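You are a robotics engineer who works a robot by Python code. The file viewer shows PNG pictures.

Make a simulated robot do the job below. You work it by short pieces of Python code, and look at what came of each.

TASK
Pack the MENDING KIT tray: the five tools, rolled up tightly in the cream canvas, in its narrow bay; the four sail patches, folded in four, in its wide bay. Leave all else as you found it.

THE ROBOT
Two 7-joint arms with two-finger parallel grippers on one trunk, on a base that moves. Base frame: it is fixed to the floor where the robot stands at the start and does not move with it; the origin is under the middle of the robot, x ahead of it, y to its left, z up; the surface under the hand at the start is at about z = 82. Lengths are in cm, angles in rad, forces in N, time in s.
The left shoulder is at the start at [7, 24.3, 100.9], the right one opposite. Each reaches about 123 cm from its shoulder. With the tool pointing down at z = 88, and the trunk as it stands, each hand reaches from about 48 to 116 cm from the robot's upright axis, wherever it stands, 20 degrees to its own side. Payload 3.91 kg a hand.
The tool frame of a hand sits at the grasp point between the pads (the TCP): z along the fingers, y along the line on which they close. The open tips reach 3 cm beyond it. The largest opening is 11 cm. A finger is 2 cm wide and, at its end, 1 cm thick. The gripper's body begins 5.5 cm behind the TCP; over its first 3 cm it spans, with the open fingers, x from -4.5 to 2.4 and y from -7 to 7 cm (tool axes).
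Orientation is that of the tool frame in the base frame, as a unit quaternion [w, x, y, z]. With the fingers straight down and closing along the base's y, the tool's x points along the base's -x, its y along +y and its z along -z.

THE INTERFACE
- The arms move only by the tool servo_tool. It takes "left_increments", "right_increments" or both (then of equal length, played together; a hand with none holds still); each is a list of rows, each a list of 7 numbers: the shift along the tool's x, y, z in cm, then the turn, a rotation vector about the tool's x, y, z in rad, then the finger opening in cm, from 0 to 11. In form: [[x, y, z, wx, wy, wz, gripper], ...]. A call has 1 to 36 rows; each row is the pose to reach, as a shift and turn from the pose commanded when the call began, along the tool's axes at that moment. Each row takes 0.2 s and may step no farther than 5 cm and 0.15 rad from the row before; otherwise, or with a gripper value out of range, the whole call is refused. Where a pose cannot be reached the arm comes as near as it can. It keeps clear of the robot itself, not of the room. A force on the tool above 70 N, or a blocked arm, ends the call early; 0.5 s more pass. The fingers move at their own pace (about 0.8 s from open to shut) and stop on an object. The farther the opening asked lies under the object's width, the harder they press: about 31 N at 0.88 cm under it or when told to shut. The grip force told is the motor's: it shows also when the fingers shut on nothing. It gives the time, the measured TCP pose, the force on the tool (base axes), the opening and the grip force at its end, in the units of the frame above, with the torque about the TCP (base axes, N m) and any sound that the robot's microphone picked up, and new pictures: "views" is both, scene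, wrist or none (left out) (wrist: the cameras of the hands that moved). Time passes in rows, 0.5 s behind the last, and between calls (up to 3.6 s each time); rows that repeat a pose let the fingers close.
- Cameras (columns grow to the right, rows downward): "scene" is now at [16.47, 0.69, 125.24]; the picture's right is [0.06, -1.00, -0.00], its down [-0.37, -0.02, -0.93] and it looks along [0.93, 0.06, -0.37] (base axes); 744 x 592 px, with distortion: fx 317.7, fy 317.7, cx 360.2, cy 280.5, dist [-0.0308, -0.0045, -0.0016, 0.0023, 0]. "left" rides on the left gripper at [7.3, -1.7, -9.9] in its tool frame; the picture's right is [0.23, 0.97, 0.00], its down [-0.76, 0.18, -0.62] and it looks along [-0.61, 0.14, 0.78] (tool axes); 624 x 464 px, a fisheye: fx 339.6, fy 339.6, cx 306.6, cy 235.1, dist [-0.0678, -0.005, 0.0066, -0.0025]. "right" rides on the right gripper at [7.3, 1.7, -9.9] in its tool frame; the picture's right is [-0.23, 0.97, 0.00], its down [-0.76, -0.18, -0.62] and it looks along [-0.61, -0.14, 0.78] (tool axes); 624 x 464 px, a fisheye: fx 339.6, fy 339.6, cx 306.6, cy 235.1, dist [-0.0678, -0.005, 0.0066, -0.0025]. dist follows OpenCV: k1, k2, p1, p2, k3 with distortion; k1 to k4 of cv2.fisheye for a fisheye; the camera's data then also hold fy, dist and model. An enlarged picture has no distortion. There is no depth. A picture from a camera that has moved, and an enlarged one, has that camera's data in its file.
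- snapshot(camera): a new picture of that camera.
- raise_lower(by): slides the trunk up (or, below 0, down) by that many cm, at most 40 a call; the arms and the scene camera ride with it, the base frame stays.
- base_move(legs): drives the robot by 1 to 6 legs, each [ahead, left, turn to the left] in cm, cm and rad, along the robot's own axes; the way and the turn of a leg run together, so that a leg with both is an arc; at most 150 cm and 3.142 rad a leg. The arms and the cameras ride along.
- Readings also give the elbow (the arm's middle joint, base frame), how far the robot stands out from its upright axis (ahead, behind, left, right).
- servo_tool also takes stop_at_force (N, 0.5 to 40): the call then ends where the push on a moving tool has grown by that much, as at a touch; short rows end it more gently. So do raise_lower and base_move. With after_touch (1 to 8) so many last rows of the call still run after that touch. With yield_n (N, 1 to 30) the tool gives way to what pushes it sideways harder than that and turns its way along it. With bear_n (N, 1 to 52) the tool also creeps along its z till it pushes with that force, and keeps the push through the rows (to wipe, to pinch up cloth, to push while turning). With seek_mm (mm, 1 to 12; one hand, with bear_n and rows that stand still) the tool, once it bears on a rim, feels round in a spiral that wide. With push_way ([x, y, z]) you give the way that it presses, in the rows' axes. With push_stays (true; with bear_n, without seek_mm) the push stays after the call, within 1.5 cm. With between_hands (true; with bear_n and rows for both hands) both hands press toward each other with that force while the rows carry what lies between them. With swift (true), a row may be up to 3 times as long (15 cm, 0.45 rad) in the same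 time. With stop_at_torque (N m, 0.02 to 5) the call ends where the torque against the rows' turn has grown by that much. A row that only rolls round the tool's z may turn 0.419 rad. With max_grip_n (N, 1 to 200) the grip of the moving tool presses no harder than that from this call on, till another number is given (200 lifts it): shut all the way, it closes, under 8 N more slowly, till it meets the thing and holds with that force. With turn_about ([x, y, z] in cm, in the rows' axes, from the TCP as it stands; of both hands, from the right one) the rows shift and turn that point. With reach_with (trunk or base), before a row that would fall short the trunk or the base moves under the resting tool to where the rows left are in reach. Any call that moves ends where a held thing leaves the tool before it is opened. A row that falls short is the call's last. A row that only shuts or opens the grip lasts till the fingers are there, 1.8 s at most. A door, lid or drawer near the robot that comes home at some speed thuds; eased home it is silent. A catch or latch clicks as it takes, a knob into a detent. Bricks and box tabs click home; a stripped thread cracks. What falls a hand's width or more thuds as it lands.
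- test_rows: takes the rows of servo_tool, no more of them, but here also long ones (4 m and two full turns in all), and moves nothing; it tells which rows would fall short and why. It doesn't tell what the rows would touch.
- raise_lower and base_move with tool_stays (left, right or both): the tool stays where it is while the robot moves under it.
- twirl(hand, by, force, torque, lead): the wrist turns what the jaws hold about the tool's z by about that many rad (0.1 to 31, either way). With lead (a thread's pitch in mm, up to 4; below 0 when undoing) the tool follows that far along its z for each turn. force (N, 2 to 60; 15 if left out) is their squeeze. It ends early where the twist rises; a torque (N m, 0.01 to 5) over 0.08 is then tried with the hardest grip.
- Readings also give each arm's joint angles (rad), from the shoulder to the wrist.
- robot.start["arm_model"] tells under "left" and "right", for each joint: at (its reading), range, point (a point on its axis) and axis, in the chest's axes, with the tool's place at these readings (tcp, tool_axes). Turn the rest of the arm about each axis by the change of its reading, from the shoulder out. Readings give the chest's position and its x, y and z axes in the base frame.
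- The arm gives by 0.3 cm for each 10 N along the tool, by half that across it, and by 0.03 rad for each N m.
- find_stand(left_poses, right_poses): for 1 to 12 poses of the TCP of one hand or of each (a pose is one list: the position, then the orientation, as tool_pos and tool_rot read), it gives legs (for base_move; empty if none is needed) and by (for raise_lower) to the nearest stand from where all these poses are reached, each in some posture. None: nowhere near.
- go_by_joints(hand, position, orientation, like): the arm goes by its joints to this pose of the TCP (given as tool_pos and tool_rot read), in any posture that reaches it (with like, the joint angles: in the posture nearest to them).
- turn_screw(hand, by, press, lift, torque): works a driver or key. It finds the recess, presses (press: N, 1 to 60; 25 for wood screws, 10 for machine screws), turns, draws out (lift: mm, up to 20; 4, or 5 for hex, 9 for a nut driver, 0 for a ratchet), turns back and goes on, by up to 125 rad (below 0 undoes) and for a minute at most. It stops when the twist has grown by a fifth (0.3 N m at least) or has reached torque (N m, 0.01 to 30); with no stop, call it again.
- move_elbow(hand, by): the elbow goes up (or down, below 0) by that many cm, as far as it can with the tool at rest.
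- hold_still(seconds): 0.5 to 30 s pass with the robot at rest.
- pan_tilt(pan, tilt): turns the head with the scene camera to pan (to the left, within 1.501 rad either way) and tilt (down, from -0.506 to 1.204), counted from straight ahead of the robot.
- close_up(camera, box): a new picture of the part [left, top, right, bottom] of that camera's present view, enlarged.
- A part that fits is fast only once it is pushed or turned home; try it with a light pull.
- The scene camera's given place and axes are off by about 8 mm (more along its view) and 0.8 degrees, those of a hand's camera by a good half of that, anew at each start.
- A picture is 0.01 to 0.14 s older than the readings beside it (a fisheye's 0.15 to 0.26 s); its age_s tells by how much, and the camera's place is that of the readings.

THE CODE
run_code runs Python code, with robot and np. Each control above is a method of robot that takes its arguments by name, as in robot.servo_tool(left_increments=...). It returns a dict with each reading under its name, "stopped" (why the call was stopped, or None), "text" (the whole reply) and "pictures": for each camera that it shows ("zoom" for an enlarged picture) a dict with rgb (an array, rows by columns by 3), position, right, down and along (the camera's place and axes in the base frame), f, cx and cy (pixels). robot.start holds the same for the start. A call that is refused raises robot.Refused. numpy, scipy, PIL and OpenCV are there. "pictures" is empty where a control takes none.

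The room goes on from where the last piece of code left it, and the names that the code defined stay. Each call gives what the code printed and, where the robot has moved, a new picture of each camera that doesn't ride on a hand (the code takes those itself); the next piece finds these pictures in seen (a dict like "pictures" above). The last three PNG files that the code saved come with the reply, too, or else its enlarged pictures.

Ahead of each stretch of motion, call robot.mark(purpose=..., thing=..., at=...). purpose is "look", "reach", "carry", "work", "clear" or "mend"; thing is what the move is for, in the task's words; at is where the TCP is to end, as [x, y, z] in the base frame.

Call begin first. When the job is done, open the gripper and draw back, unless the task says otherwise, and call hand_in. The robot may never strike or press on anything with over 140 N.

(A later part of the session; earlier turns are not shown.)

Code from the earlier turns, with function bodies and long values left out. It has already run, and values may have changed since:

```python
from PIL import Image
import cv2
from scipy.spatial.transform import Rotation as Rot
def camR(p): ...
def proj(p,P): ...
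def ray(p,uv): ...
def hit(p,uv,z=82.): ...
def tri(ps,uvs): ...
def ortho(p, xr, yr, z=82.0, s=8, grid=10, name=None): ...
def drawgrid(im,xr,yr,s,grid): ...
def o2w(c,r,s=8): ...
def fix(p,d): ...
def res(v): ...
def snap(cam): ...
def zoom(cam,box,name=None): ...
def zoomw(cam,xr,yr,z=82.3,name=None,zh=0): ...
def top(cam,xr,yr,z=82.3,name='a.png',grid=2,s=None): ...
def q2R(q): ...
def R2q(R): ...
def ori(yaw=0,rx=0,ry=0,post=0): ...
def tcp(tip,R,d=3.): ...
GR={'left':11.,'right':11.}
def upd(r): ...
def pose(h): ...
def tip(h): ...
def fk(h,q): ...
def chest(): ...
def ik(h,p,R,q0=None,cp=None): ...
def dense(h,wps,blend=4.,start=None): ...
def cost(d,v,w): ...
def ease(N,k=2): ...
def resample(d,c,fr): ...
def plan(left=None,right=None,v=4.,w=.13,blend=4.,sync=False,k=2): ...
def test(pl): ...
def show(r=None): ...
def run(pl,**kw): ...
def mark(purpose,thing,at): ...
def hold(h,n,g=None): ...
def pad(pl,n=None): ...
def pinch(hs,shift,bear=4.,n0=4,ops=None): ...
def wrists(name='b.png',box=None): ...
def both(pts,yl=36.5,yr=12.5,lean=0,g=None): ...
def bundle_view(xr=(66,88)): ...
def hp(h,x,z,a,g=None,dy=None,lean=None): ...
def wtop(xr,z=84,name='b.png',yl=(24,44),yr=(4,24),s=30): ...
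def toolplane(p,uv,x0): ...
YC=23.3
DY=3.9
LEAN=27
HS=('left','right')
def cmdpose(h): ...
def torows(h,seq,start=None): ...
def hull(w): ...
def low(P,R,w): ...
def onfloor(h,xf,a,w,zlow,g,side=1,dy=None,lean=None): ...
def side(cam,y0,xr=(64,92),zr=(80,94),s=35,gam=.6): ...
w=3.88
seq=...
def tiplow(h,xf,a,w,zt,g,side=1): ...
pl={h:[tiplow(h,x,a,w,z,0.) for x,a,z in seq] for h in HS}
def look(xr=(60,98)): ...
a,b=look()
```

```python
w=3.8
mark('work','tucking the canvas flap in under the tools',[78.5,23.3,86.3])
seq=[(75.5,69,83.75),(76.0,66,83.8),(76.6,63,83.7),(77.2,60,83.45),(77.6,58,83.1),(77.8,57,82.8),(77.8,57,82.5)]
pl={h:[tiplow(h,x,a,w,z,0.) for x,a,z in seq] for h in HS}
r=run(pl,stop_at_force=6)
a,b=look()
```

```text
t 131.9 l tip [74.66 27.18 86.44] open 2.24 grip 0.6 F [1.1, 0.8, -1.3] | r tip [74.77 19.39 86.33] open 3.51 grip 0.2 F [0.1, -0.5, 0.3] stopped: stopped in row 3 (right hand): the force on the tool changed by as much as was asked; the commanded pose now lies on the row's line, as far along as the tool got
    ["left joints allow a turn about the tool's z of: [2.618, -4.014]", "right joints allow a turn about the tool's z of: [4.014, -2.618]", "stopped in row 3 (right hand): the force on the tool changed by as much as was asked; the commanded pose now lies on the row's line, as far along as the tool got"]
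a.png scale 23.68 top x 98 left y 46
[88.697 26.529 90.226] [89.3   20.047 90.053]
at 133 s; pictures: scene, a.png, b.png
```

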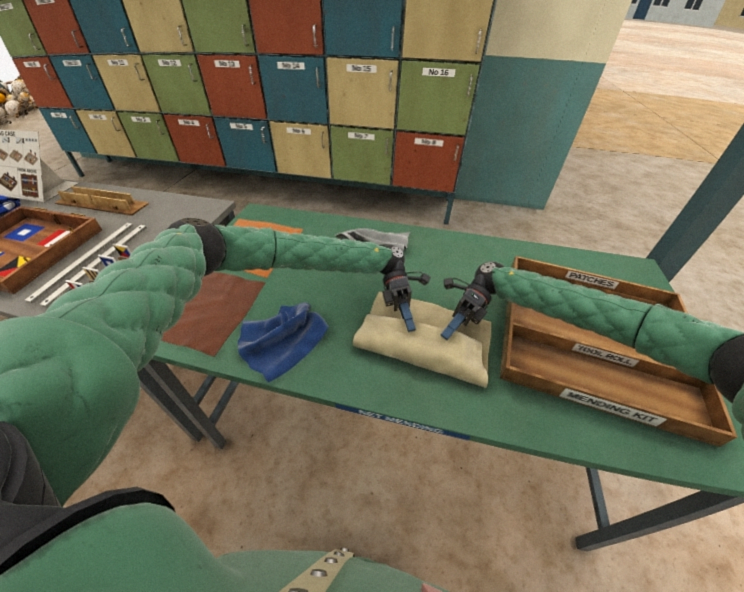

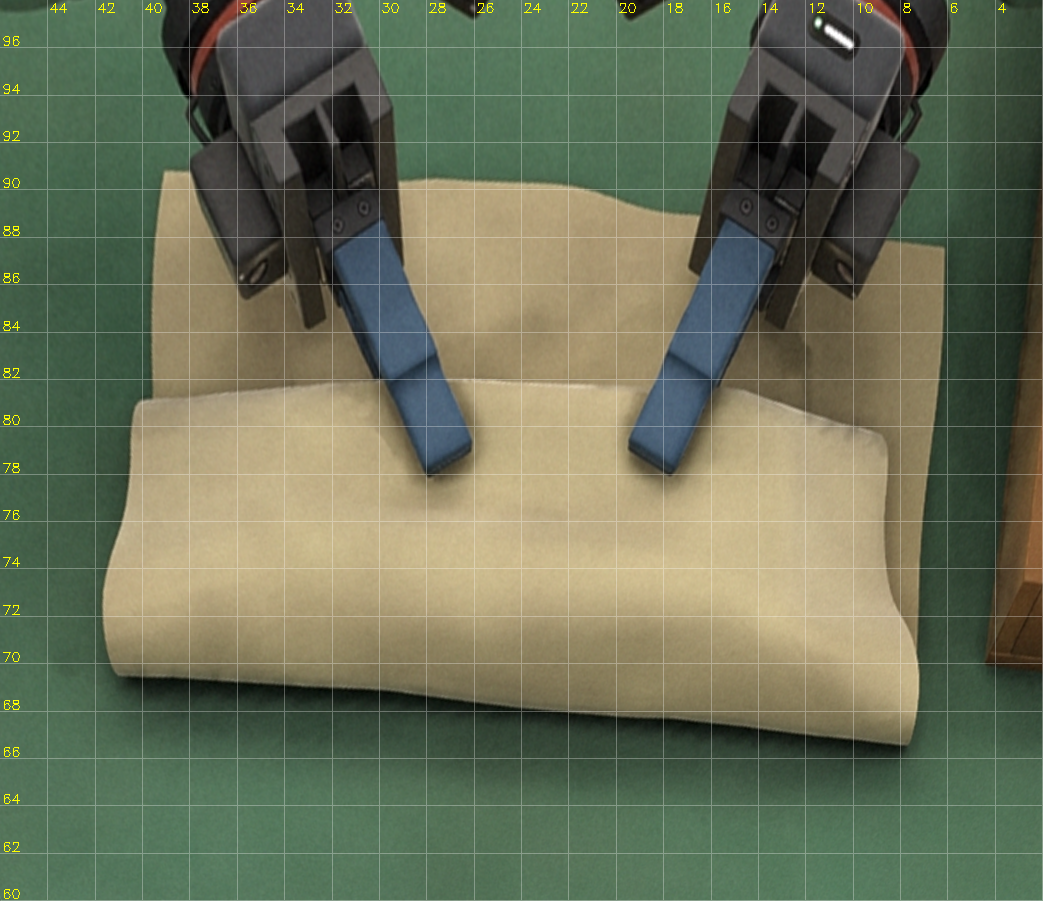

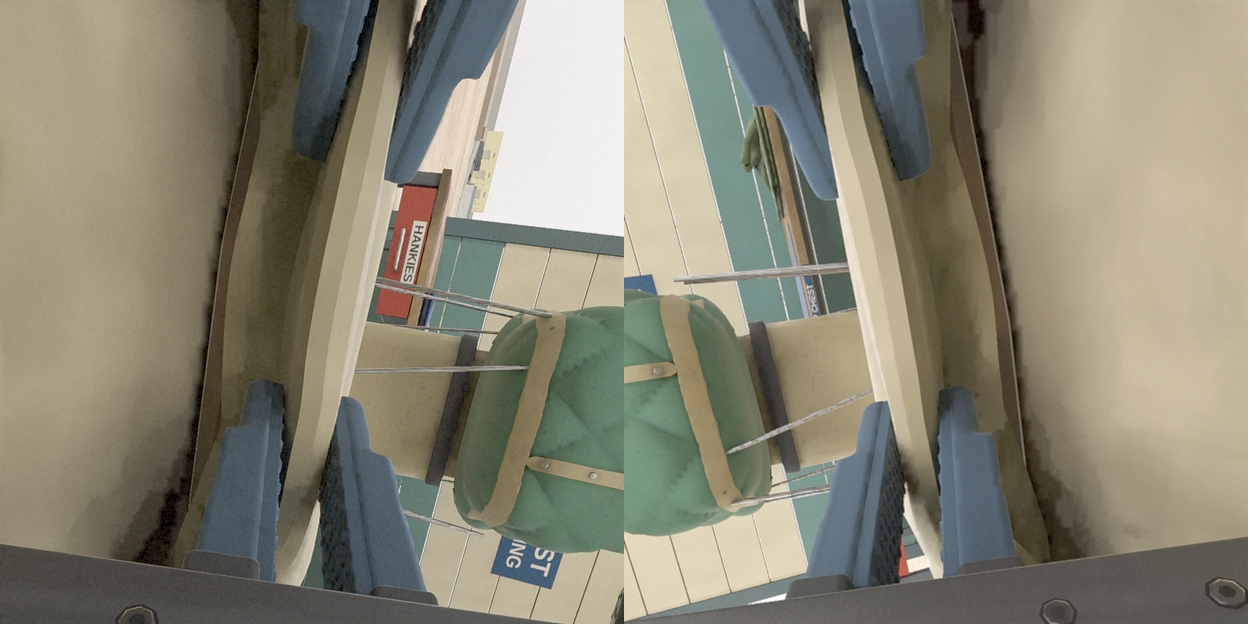

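```python
def br(im,g=.45): return (255*(im/255.)**g).astype(np.uint8)
a=snap('left');b=snap('right')
Image.fromarray(br(np.hstack([a['rgb'],b['rgb']]),.6)).save('c.png')
a=zoom('left',[220,0,380,160]); b=zoom('right',[240,0,400,160])
Image.fromarray(br(np.hstack([a['rgb'],b['rgb']]))).save('b.png')
zoomw('scene',(64,92),(2,46),zh=6,name='a.png')
print(hit(snap('left'),[(278,10),(262,100),(250,200)],82.15)); print(hit(snap('right'),[(322,10),(342,100),(352,200)],82.15))
```

```text
[[71.904 17.048 82.15 ]
 [70.835 22.82  82.15 ]
 [69.558 28.854 82.15 ]]
[[71.111 30.402 82.15 ]
 [70.816 24.003 82.15 ]
 [69.292 17.806 82.15 ]]
at 133 s; pictures: c.png, b.png, a.png
```

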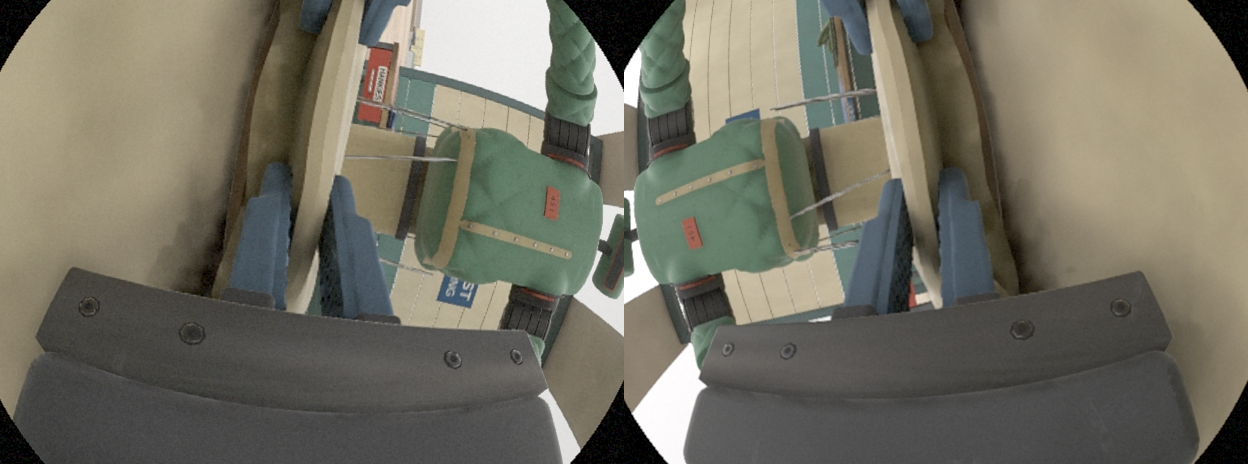

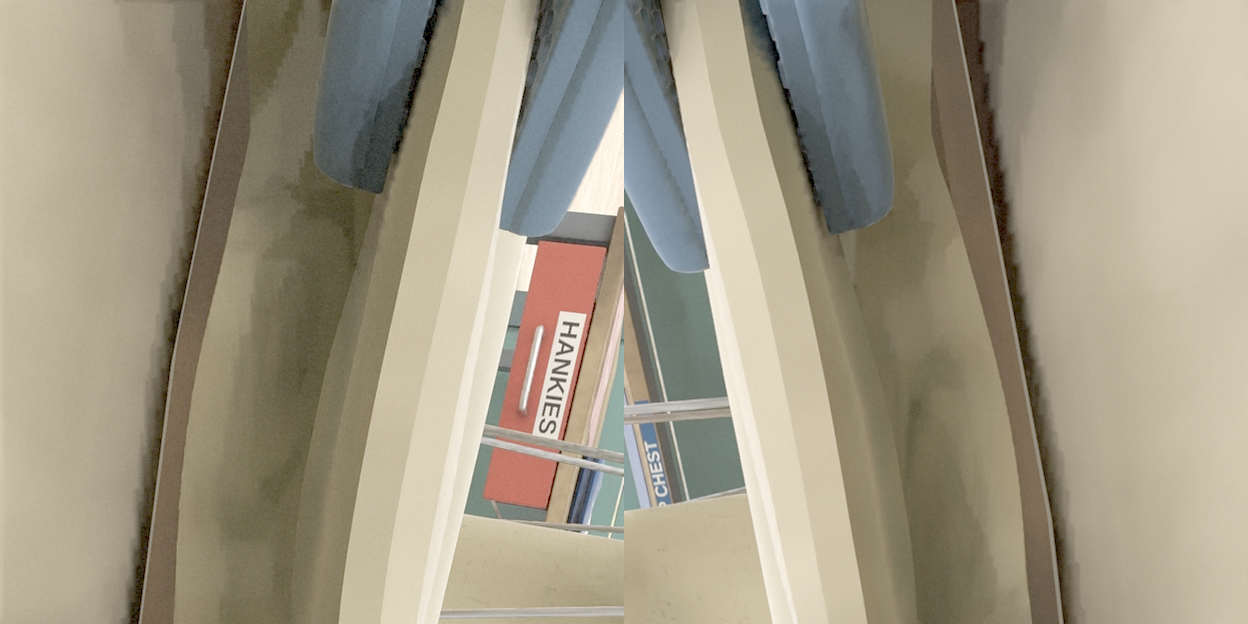

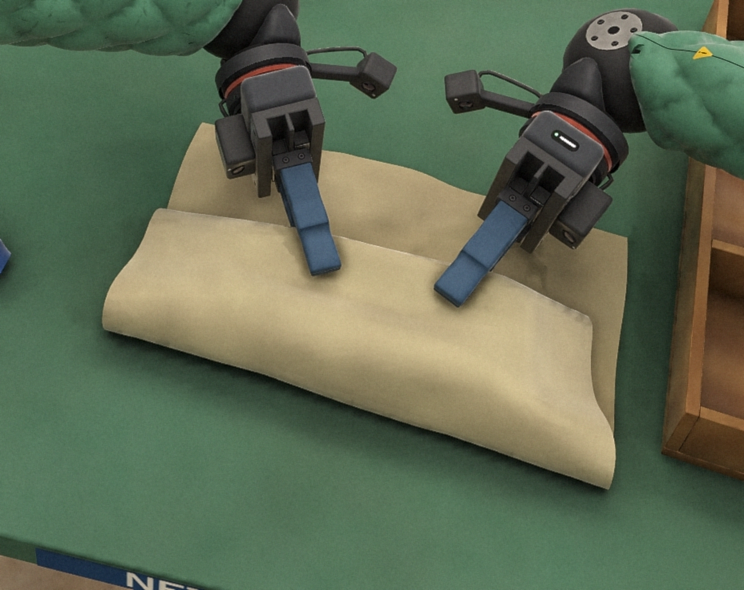

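```python
def un(p,uv): return p,uv
print('kink',tri([a,b],[(172,350),(1050-624,505)]))
for name,ua,ub in[('lit line',[(246,0),(208,180),(172,350),(140,620)],[(951-624,0),(1005-624,250),(1050-624,505),(1063-624,620)]),('flap edge',[(249,20),(248,140),(205,330),(181,450),(175,620)],[(932-624,20),(934-624,140),(985-624,300),(1022-624,480),(1030-624,620)])]:
    print(name)
    for z in(82.15,83,84,85): print(z,hit(a,ua,z)[:,:2].round(1).tolist(),hit(b,ub,z)[:,:2].round(1).tolist())
r=upd(robot.snapshot(camera='scene')) if 0 else None
top('scene',(60,98),(2,46),z=85,name='a.png');
```

```text
kink (array([73.756, 22.139, 82.505]), [0.08, 0.08])
lit line
82.15 [[72.2, 16.0], [72.6, 19.0], [72.9, 21.9], [72.5, 26.6]] [[72.3, 31.1], [73.0, 26.7], [73.2, 22.2], [73.0, 20.1]]
83 [[74.0, 17.1], [74.3, 19.8], [74.6, 22.4], [74.2, 26.6]] [[74.2, 29.9], [74.7, 26.0], [74.9, 22.0], [74.8, 20.1]]
84 [[76.0, 18.4], [76.3, 20.7], [76.5, 23.0], [76.2, 26.6]] [[76.3, 28.5], [76.8, 25.1], [77.0, 21.7], [76.8, 20.1]]
85 [[78.0, 19.7], [78.3, 21.7], [78.5, 23.5], [78.2, 26.6]] [[78.5, 27.1], [78.8, 24.3], [79.0, 21.4], [78.9, 20.1]]
flap edge
82.15 [[72.0, 16.2], [71.2, 17.6], [71.7, 21.1], [71.9, 23.3], [70.9, 26.4]] [[71.4, 31.4], [70.6, 29.8], [71.8, 26.3], [72.2, 22.9], [71.5, 20.3]]
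83 [[73.8, 17.2], [73.1, 18.6], [73.5, 21.7], [73.7, 23.7], [72.8, 26.4]] [[73.3, 30.1], [72.6, 28.7], [73.7, 25.7], [74.0, 22.6], [73.4, 20.2]]
84 [[75.8, 18.5], [75.2, 19.7], [75.6, 22.4], [75.8, 24.1], [75.0, 26.5]] [[75.6, 28.7], [75.0, 27.5], [75.9, 24.9], [76.2, 22.2], [75.7, 20.2]]
85 [[77.9, 19.8], [77.4, 20.8], [77.7, 23.0], [77.8, 24.5], [77.2, 26.5]] [[77.9, 27.3], [77.3, 26.3], [78.1, 24.1], [78.4, 21.9], [77.9, 20.2]]
a.png scale 23.68 top x 98 left y 46
at 133 s; pictures: a.png
```

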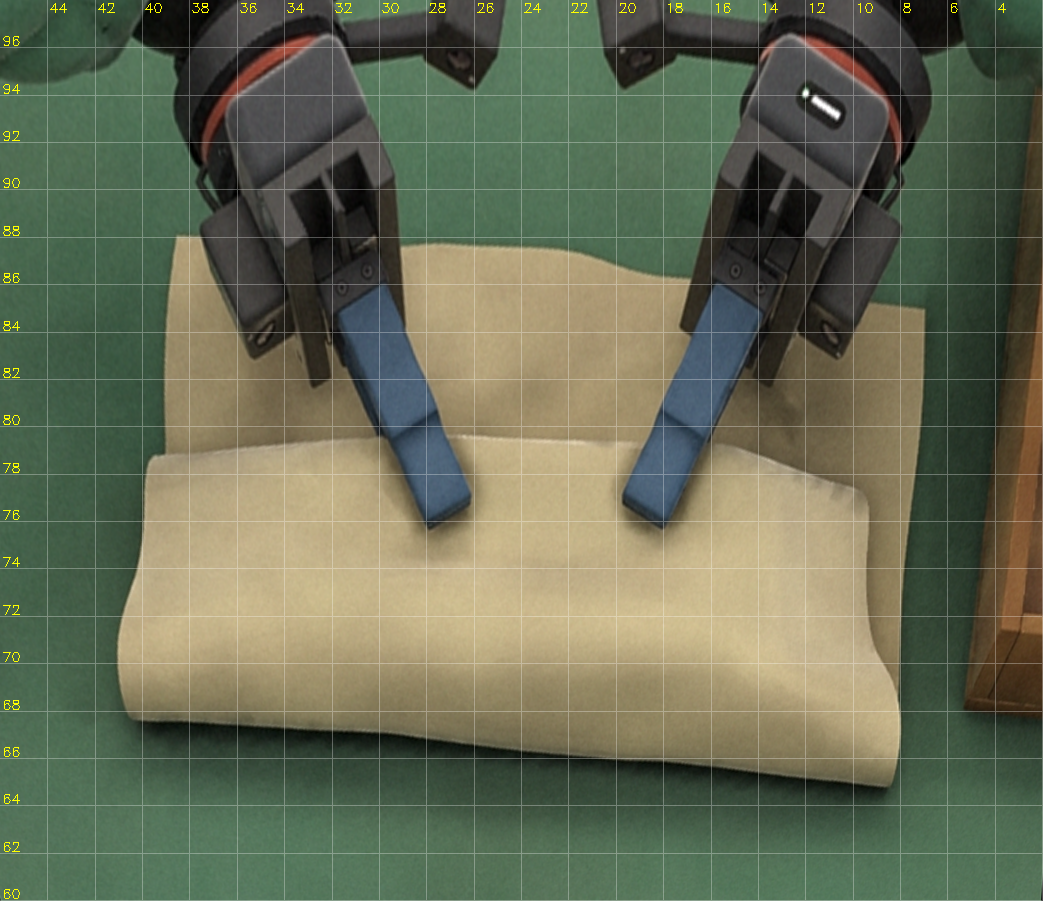

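```python
YAW=0.
def hp(h,x,z,a,g=None,dy=None,lean=None,yaw=None):
    s=1 if h=='left' else -1; yw=YAW if yaw is None else yaw; R=ori(s*90,-s*(LEAN if lean is None else lean),a,yw)
    d=Rot.from_euler('z',yw,degrees=True).apply([0,s*(DY if dy is None else dy),0])
    return (tcp(np.array([x,YC,z])+d,R),R,g)
mark('mend','slack in the canvas wrap round the tools',[72,23.3,86.5])
seq=[(75.7,67,84.1,3.0,0),(75.8,66,83.6,3.8,-1),(75.8,65,83.1,4.6,-2),(75.6,65,82.75,4.6,-3),(75.1,65,82.7,4.6,-4)]+[(x,65,82.7,4.6,-5) for x in np.arange(74.5,70.4,-.6)]
pl={h:[] for h in HS}
for x,a,z,g,YAW in seq:
    for h in HS: pl[h].append(tiplow(h,x,a,g,z,g))
print(test(pl)['text'],pl['left'][0][0],pose('left')[0])
r=run(pl,stop_at_force=8)
a,b=look((56,94))
```

```text
every row is in reach [77.574 28.562 87.452] [77.15 28.55 87.4 ]
t 136.7 l tip [70.23 27.18 85.77] open 4.55 grip 0.1 F [1.7, 0.6, -0.7] | r tip [69.47 19.4  85.71] open 4.60 grip 0.1 F [0.5, -0.1, 0.4] stopped: None
    ["left joints allow a turn about the tool's z of: [2.618, -4.014]", "right joints allow a turn about the tool's z of: [4.014, -2.618]"]
a.png scale 23.68 top x 94 left y 46
[83.935 25.308 90.464] [83.76  18.873 90.404]
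at 137 s; pictures: scene, a.png, b.png
```

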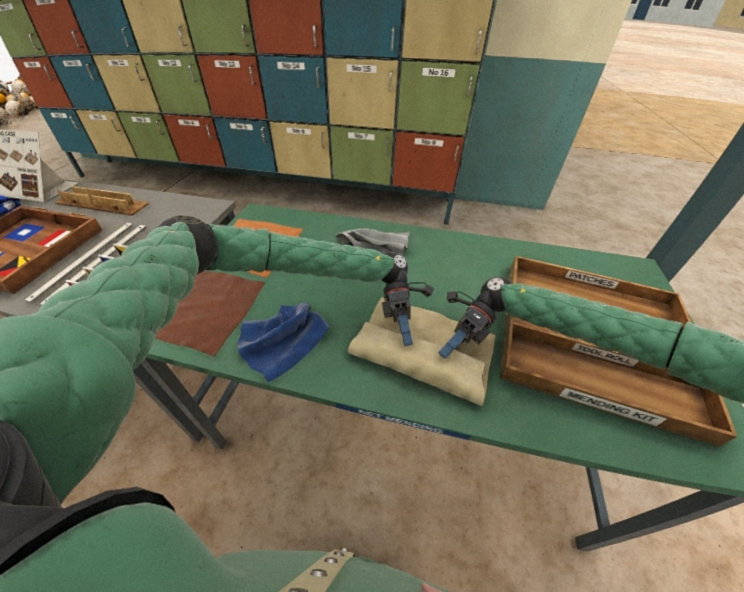

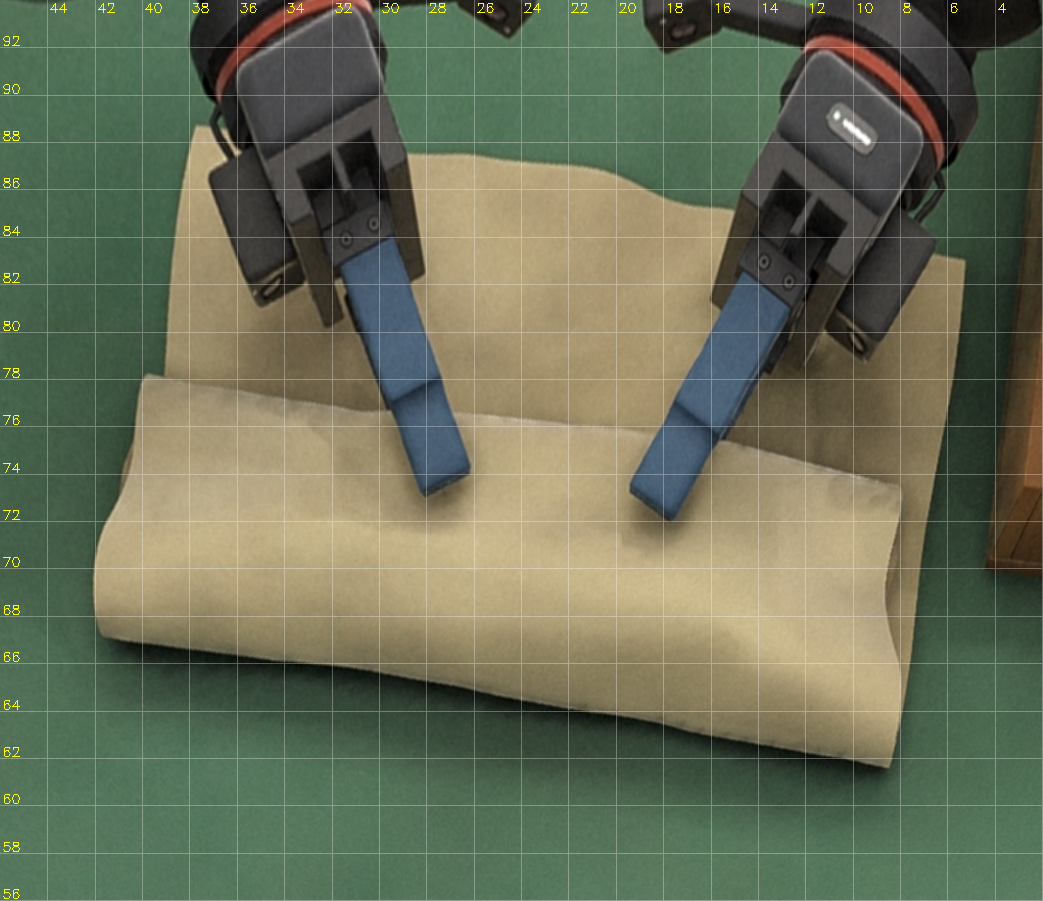

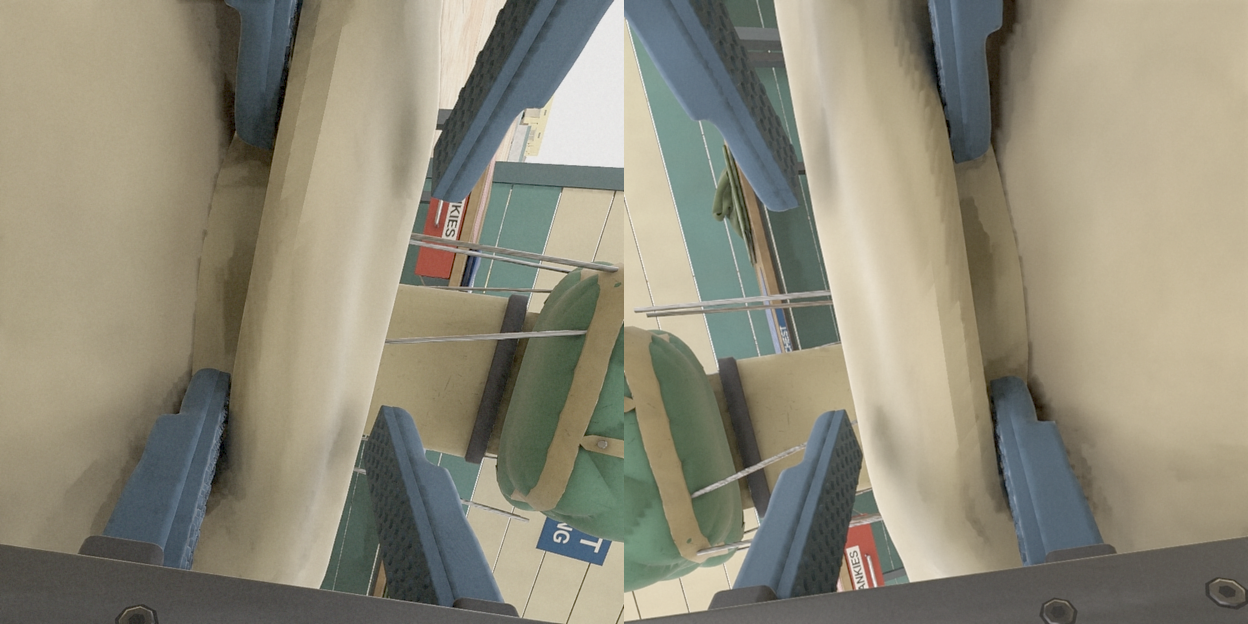

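```python
mark('mend','slack in the canvas wrap: pull the tail against a stop',[80.5,21.3,86])
pL0,RL0=pose('left'); pR0,RR0=pose('right')
RP=ori(-90,36,0,-9); RPm=ori(-90,32,35,-7)
wR=[(pR0+RR0.apply([0,0,-4.5])+[0,-.5,.3],RR0,4.6),(tcp([79,15,86],RPm),RPm,0.),(tcp([80.3,19.5,85],RP),RP,0.),(tcp([80.3,21.2,83.2],RP),RP,0.)]
pR=plan(right=wR,v=1.8,blend=1.5)['right']
pL=hold('left',5)+plan(left=[(pL0+[.6,-.2,.05],RL0),(pL0+[.4,-3,.05],RL0),(pL0+[-.2,-3,0],RL0)],v=.6,blend=.4,k=1)['left']
pl=pad({'left':pL,'right':pR}); print(len(pL),len(pR),test(pl)['text'])
def parts(h,P,R,w=4):
    s=1 if h=='right' else -1
    cam=np.array([[7.3+a,s*1.7+b,-9.9+c] for a in(-1.7,0,1.7) for b in(-1.7,0,1.7) for c in(-2.4,0,1.)])
    body=np.array([[a,b,c] for a in(-2.4,2.4) for b in np.linspace(-5.5,5.5,8) for c in(-5.5,-7.5,-9.5,-11.5)])
    fin=np.array([[a,b*(w/2+d),c] for a in(-1,1) for b in(-1,1) for d in(0,1.4) for c in np.linspace(-5,3,6)])
    wr=np.array([[5*np.cos(t),5*np.sin(t),c] for t in np.linspace(0,6.28,12) for c in(-15,-19,-22)])
    return R.apply(np.r_[cam,body,fin,wr])+P
def gap(pl):
    from scipy.spatial.distance import cdist
    N=len(next(iter(pl.values()))); q={h:pl.get(h) or hold(h,N) for h in HS}
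    return np.array([cdist(parts('left',*a),parts('right',*b)).min() for a,b in zip(q['left'],q['right'])]).round(1)
print(gap(pl),[round(low(*x),1) for x in pl['right']])
```

```text
13 15 every row is in reach
[3.  3.9 5.4 6.8 8.  8.9 9.4 8.5 7.4 6.2 5.1 4.2 3.6 3.2 2.8] [np.float64(82.9), np.float64(83.4), np.float64(84.2), np.float64(85.5), np.float64(86.1), np.float64(85.8), np.float64(85.4), np.float64(85.1), np.float64(84.9), np.float64(84.8), np.float64(84.6), np.float64(84.4), np.float64(83.9), np.float64(83.1), np.float64(82.7)]
at 137 s; pictures: scene
```

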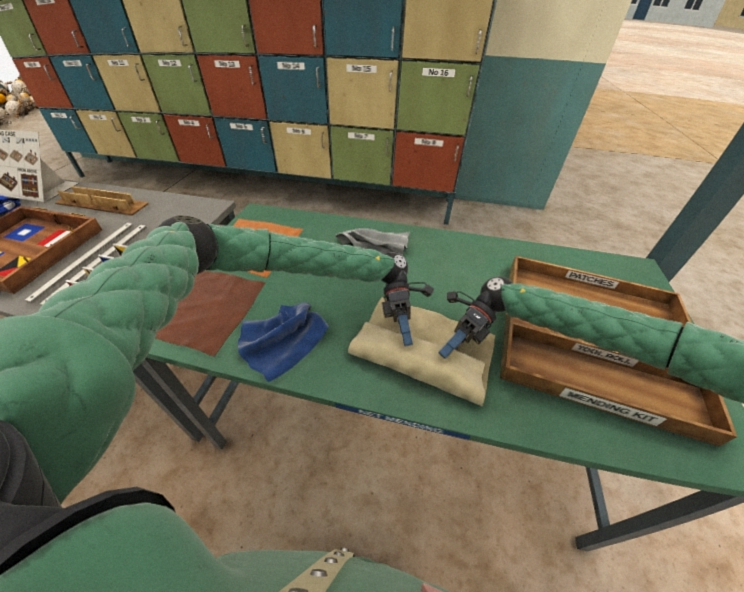

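```python
show(); print(GR)
mark('mend','slack in the canvas wrap: pull the tail against a stop',[80.5,19.5,85.5])
pL0,RL0=pose('left'); pR0,RR0=pose('right')
wR=[(pR0+RR0.apply([0,0,-4.5])+[0,-.5,.3],RR0,4.6),(tcp([79,15,86],RPm),RPm,4.6),(tcp([80.3,19.5,85],RP),RP,0.),(tcp([80.3,21.2,83.2],RP),RP,0.)]
pR=plan(right=wR,v=1.8,blend=1.5)['right']
pL=hold('left',5)+plan(left=[(pL0+[.6,-.2,.05],RL0),(pL0+[.4,-3,.05],RL0),(pL0+[-.2,-3,0],RL0)],v=.6,blend=.4,k=1)['left']
pl=pad({'left':pL,'right':pR}); print(test(pl)['text'])
r=run(pl)
a,b=look((56,94))
```

```text
t 136.7 l tip [70.23 27.18 85.77] open 4.55 grip 0.1 F [1.7, 0.6, -0.7] | r tip [69.47 19.4  85.71] open 4.60 grip 0.1 F [0.5, -0.1, 0.4] stopped: None
{'left': 4.6, 'right': 4.6}
every row is in reach
t 140.3 l tip [70.04 24.18 85.75] open 4.55 grip 0.6 F [1.6, 0.8, -0.5] | r tip [80.32 21.12 83.22] open 0.60 grip 0.1 F [0.3, -0.1, -0.2] stopped: None
    ["left joints allow a turn about the tool's z of: [2.618, -4.014]", "right joints allow a turn about the tool's z of: [3.491, -2.443]"]
a.png scale 23.68 top x 94 left y 46
[83.725 22.308 90.484] [81.755 19.326 98.066]
at 140 s; pictures: scene, a.png, b.png
```

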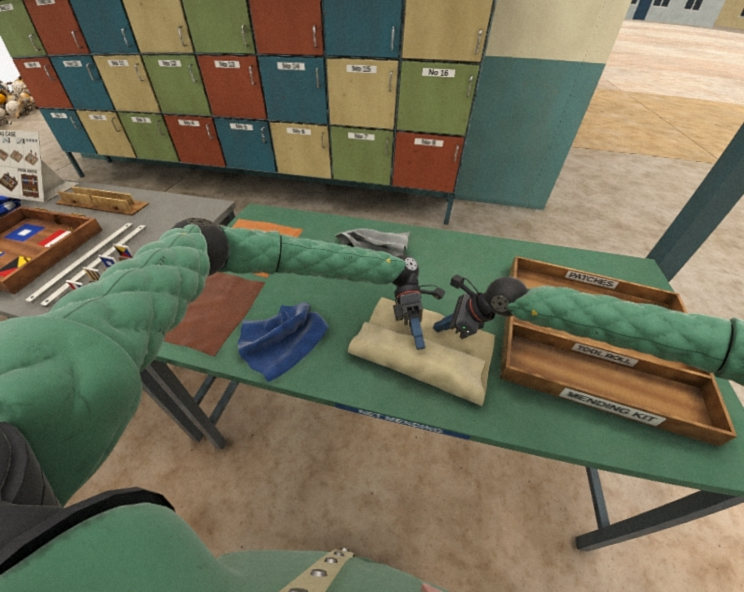

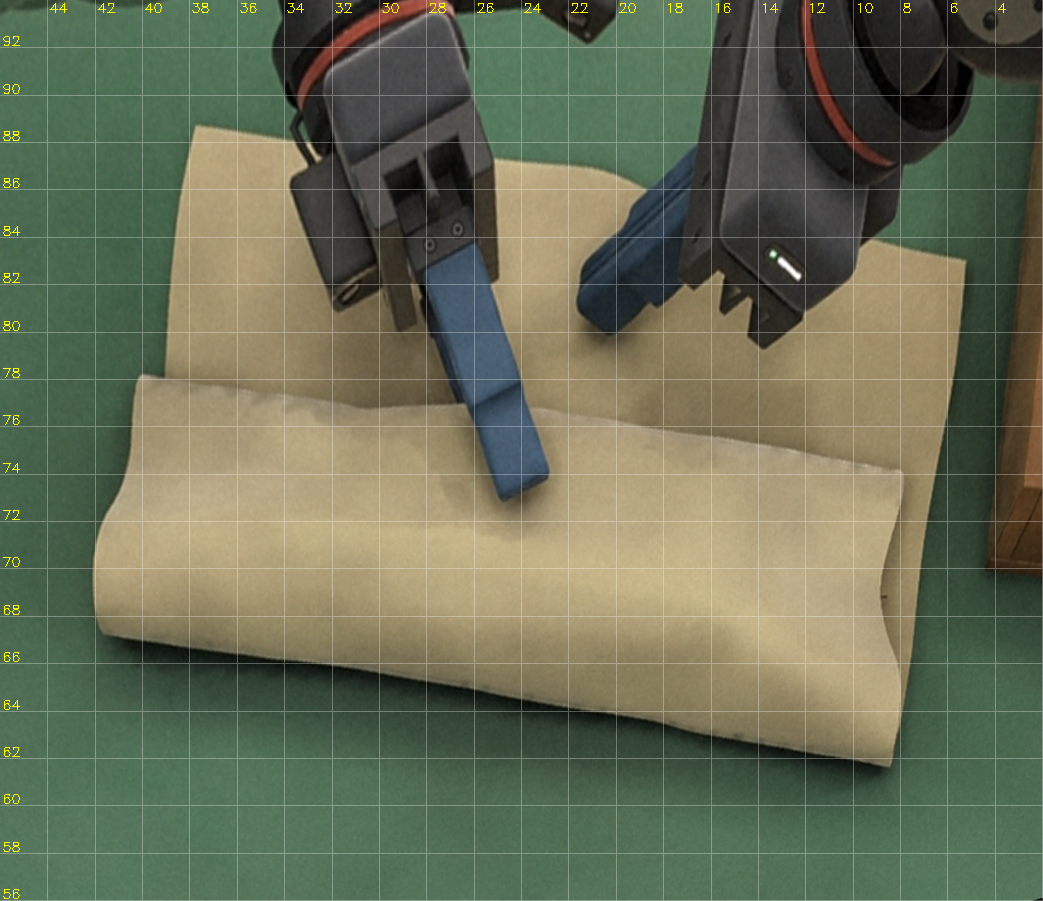

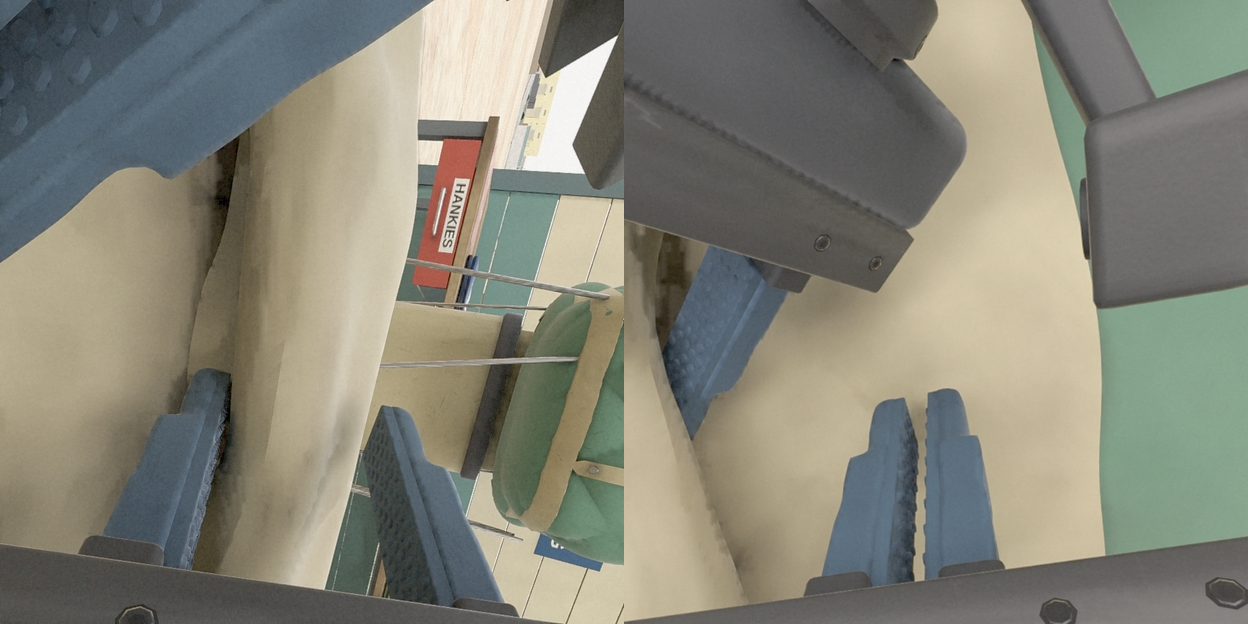

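```python
mark('work','pulling the canvas wrap tight round the tools',[84,18.8,85])
p,R=pose('right'); u=np.array([np.cos(np.radians(9)),-np.sin(np.radians(9)),0])
dn=[float(x) for x in R.inv().apply([0,0,-1])]
seq=[(p+[0,0,-.3],R,0.)]+[(p+[0,0,-.55],R,0.)]*4+[(p+[0,0,-.55]+u*d,R,0.) for d in np.arange(.4,3.7,.4)]
r=run({'right':seq},bear_n=7,push_way=dn)
a,b=look((56,94))
```

```text
t 143.7 l tip [70.02 24.19 85.76] open 4.55 grip 0.4 F [1.6, 0.8, -0.4] | r tip [83.87 20.67 82.71] open 0.00 grip 5.0 F [-3.3, 0.9, 6.8] stopped: None
    ["right joints allow a turn about the tool's z of: [3.491, -2.443]"]
a.png scale 23.68 top x 94 left y 46
[83.695 22.318 90.494] [85.345 18.796 97.546]
at 144 s; pictures: scene, a.png, b.png
```

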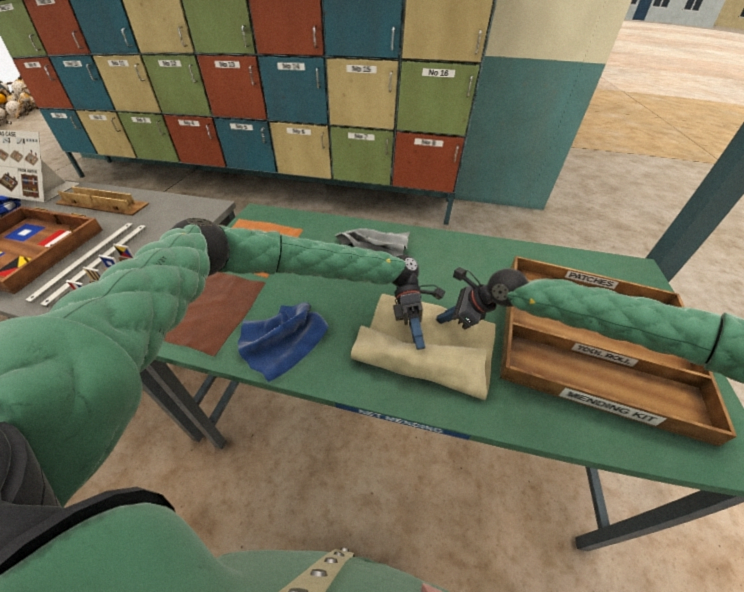

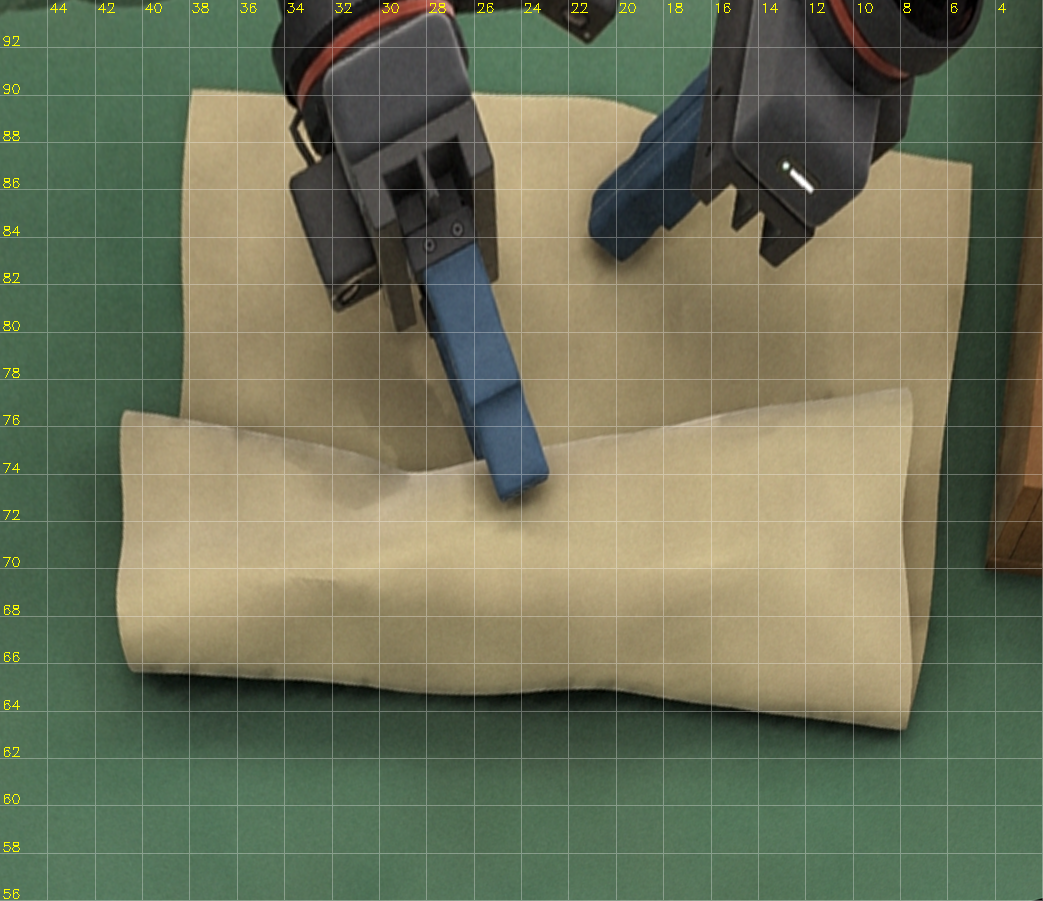

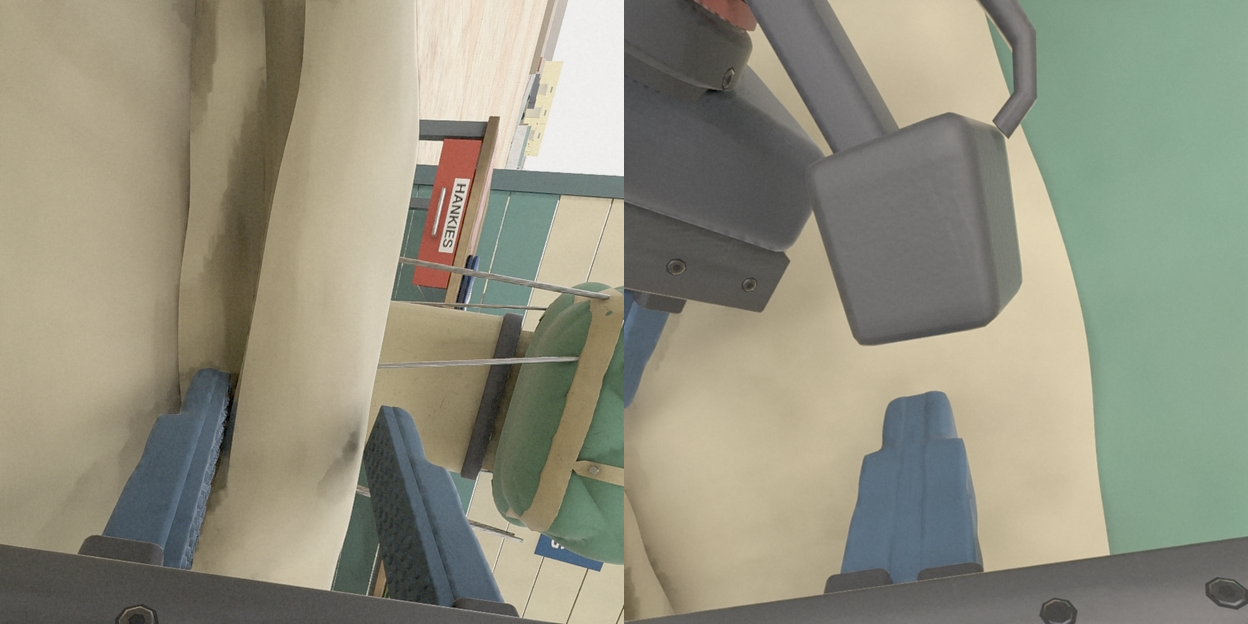

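```python
print(hit(a,[(191,0),(190,100),(188,200),(180,300),(181,390)],82.3).round(1))
L=snap('left'); Rr=snap('right')
Image.fromarray(br(np.hstack([L['rgb'],Rr['rgb']]),.7)).save('c.png')
ia=ortho(L,(60,92),(4,44),z=82.3,s=25,grid=2); Image.fromarray(br(ia,.7)).save('b.png')
ib=ortho(Rr,(60,92),(4,44),z=84,s=25,grid=2); Image.fromarray(br(ib,.8)).save('a.png')
```

```text
[[72.4 14.9 82.3]
 [72.1 16.7 82.3]
 [71.7 18.9 82.3]
 [71.6 21.5 82.3]
 [71.1 24.1 82.3]]
at 144 s; pictures: c.png, b.png, a.png
```

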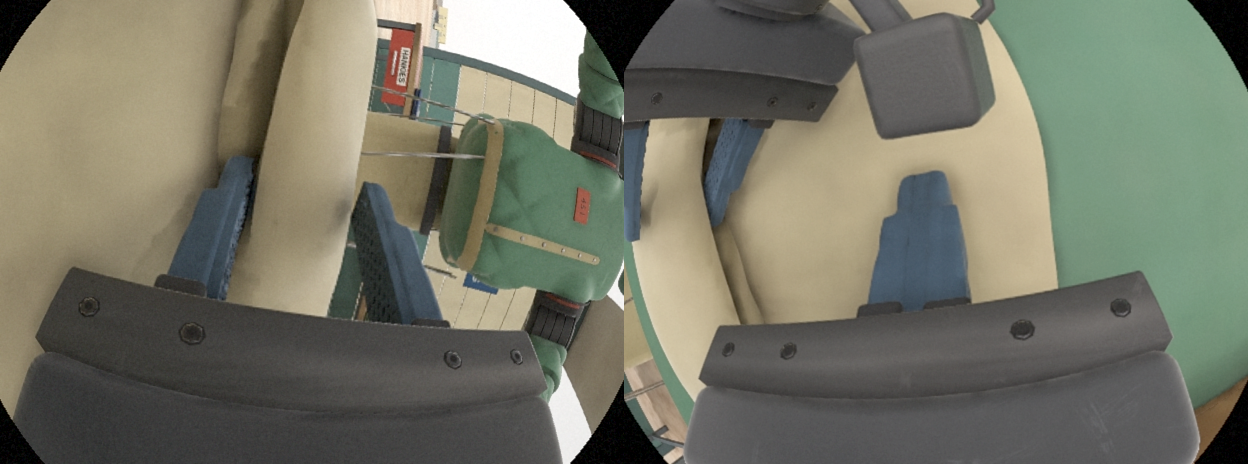

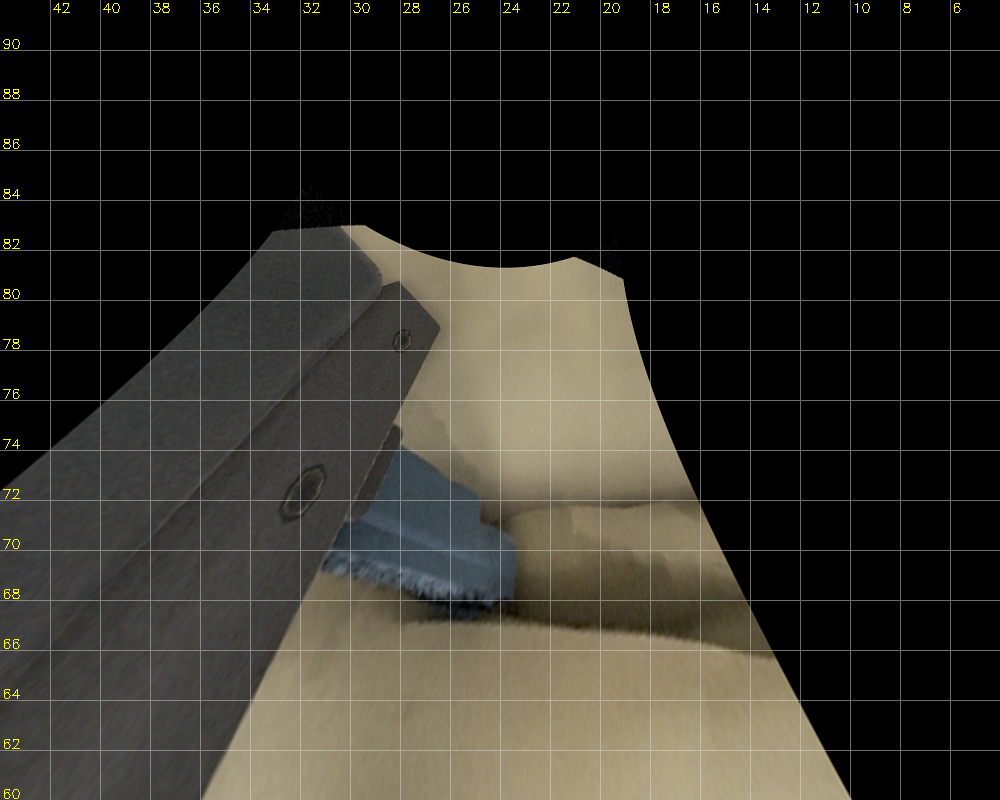

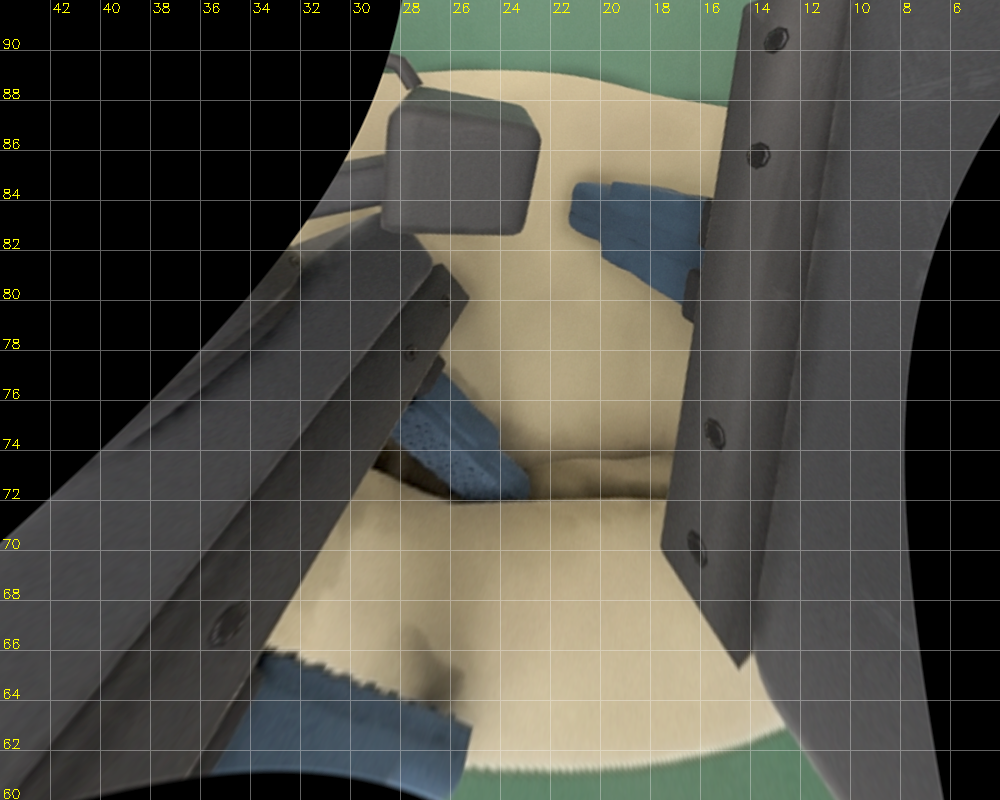

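```python
pL0,RL0=pose('left'); tL=tip('left')
RLn=ori(90,-36,65,-5)
w=4.6
# keep the lower finger's leading corner at the same x, 2.2 cm further right
def corner(P,R): 
    Hh=R.apply(hull(w))+P; lowf=Hh[Hh[:,2]<np.median(Hh[:,2])]; return lowf[lowf[:,0].argmin()]
c0=corner(pL0,RL0); Pn=pL0+(c0+[.1,-2.3,0]-corner(pL0,RLn)); Pn[2]+=82.7-low(Pn,RLn,w); print(c0,corner(Pn,RLn))
pL=plan(left=[(pL0+[.7,-.2,.05],RL0),(Pn+[.9,0,.05],RLn),(Pn,RLn)],v=.6,blend=.3,k=1)
print(gap(pL),test(pL)['text'])
r=run(pL)
p,R=cmdpose('right'); u=np.array([np.cos(np.radians(12)),-np.sin(np.radians(12)),0])
seq=[(p,R,0.)]*2+[(p+u*d,R,0.) for d in np.arange(.3,2.2,.3)]
r=run({'right':seq},bear_n=7,push_way=dn)
a,b=look((56,94))
print(hit(a,[(191,0),(190,100),(188,200),(180,300),(181,390)],82.3).round(1))
```

```text
[70.676 24.94  83.499] [70.776 22.64  83.459]
[2.5 2.4 2.6 2.7 2.8 2.7 2.6] every row is in reach
t 145.7 l tip [70.19 21.93 85.8 ] open 4.55 grip 0.6 F [1.6, 0.5, -0.6] | r tip [83.87 20.66 82.71] open 0.00 grip 4.7 F [-2.5, 0.9, 6.8] stopped: None
    ["left joints allow a turn about the tool's z of: [2.618, -4.189]"]
t 148.1 l tip [70.24 21.93 85.79] open 4.55 grip 0.3 F [2.7, 0.1, -0.4] | r tip [85.9  20.22 82.7 ] open 0.00 grip 5.3 F [-4.5, 0.7, 7.6] stopped: None
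    ["right joints allow a turn about the tool's z of: [4.538, -2.269]"]
a.png scale 23.68 top x 94 left y 46
[84.036 22.254 90.545] [87.406 18.336 97.536]
[[72.9 11.9 82.3]
 [72.5 14.  82.3]
 [72.1 16.4 82.3]
 [71.9 19.1 82.3]
 [71.3 21.7 82.3]]
at 148 s; pictures: scene, a.png, b.png
```

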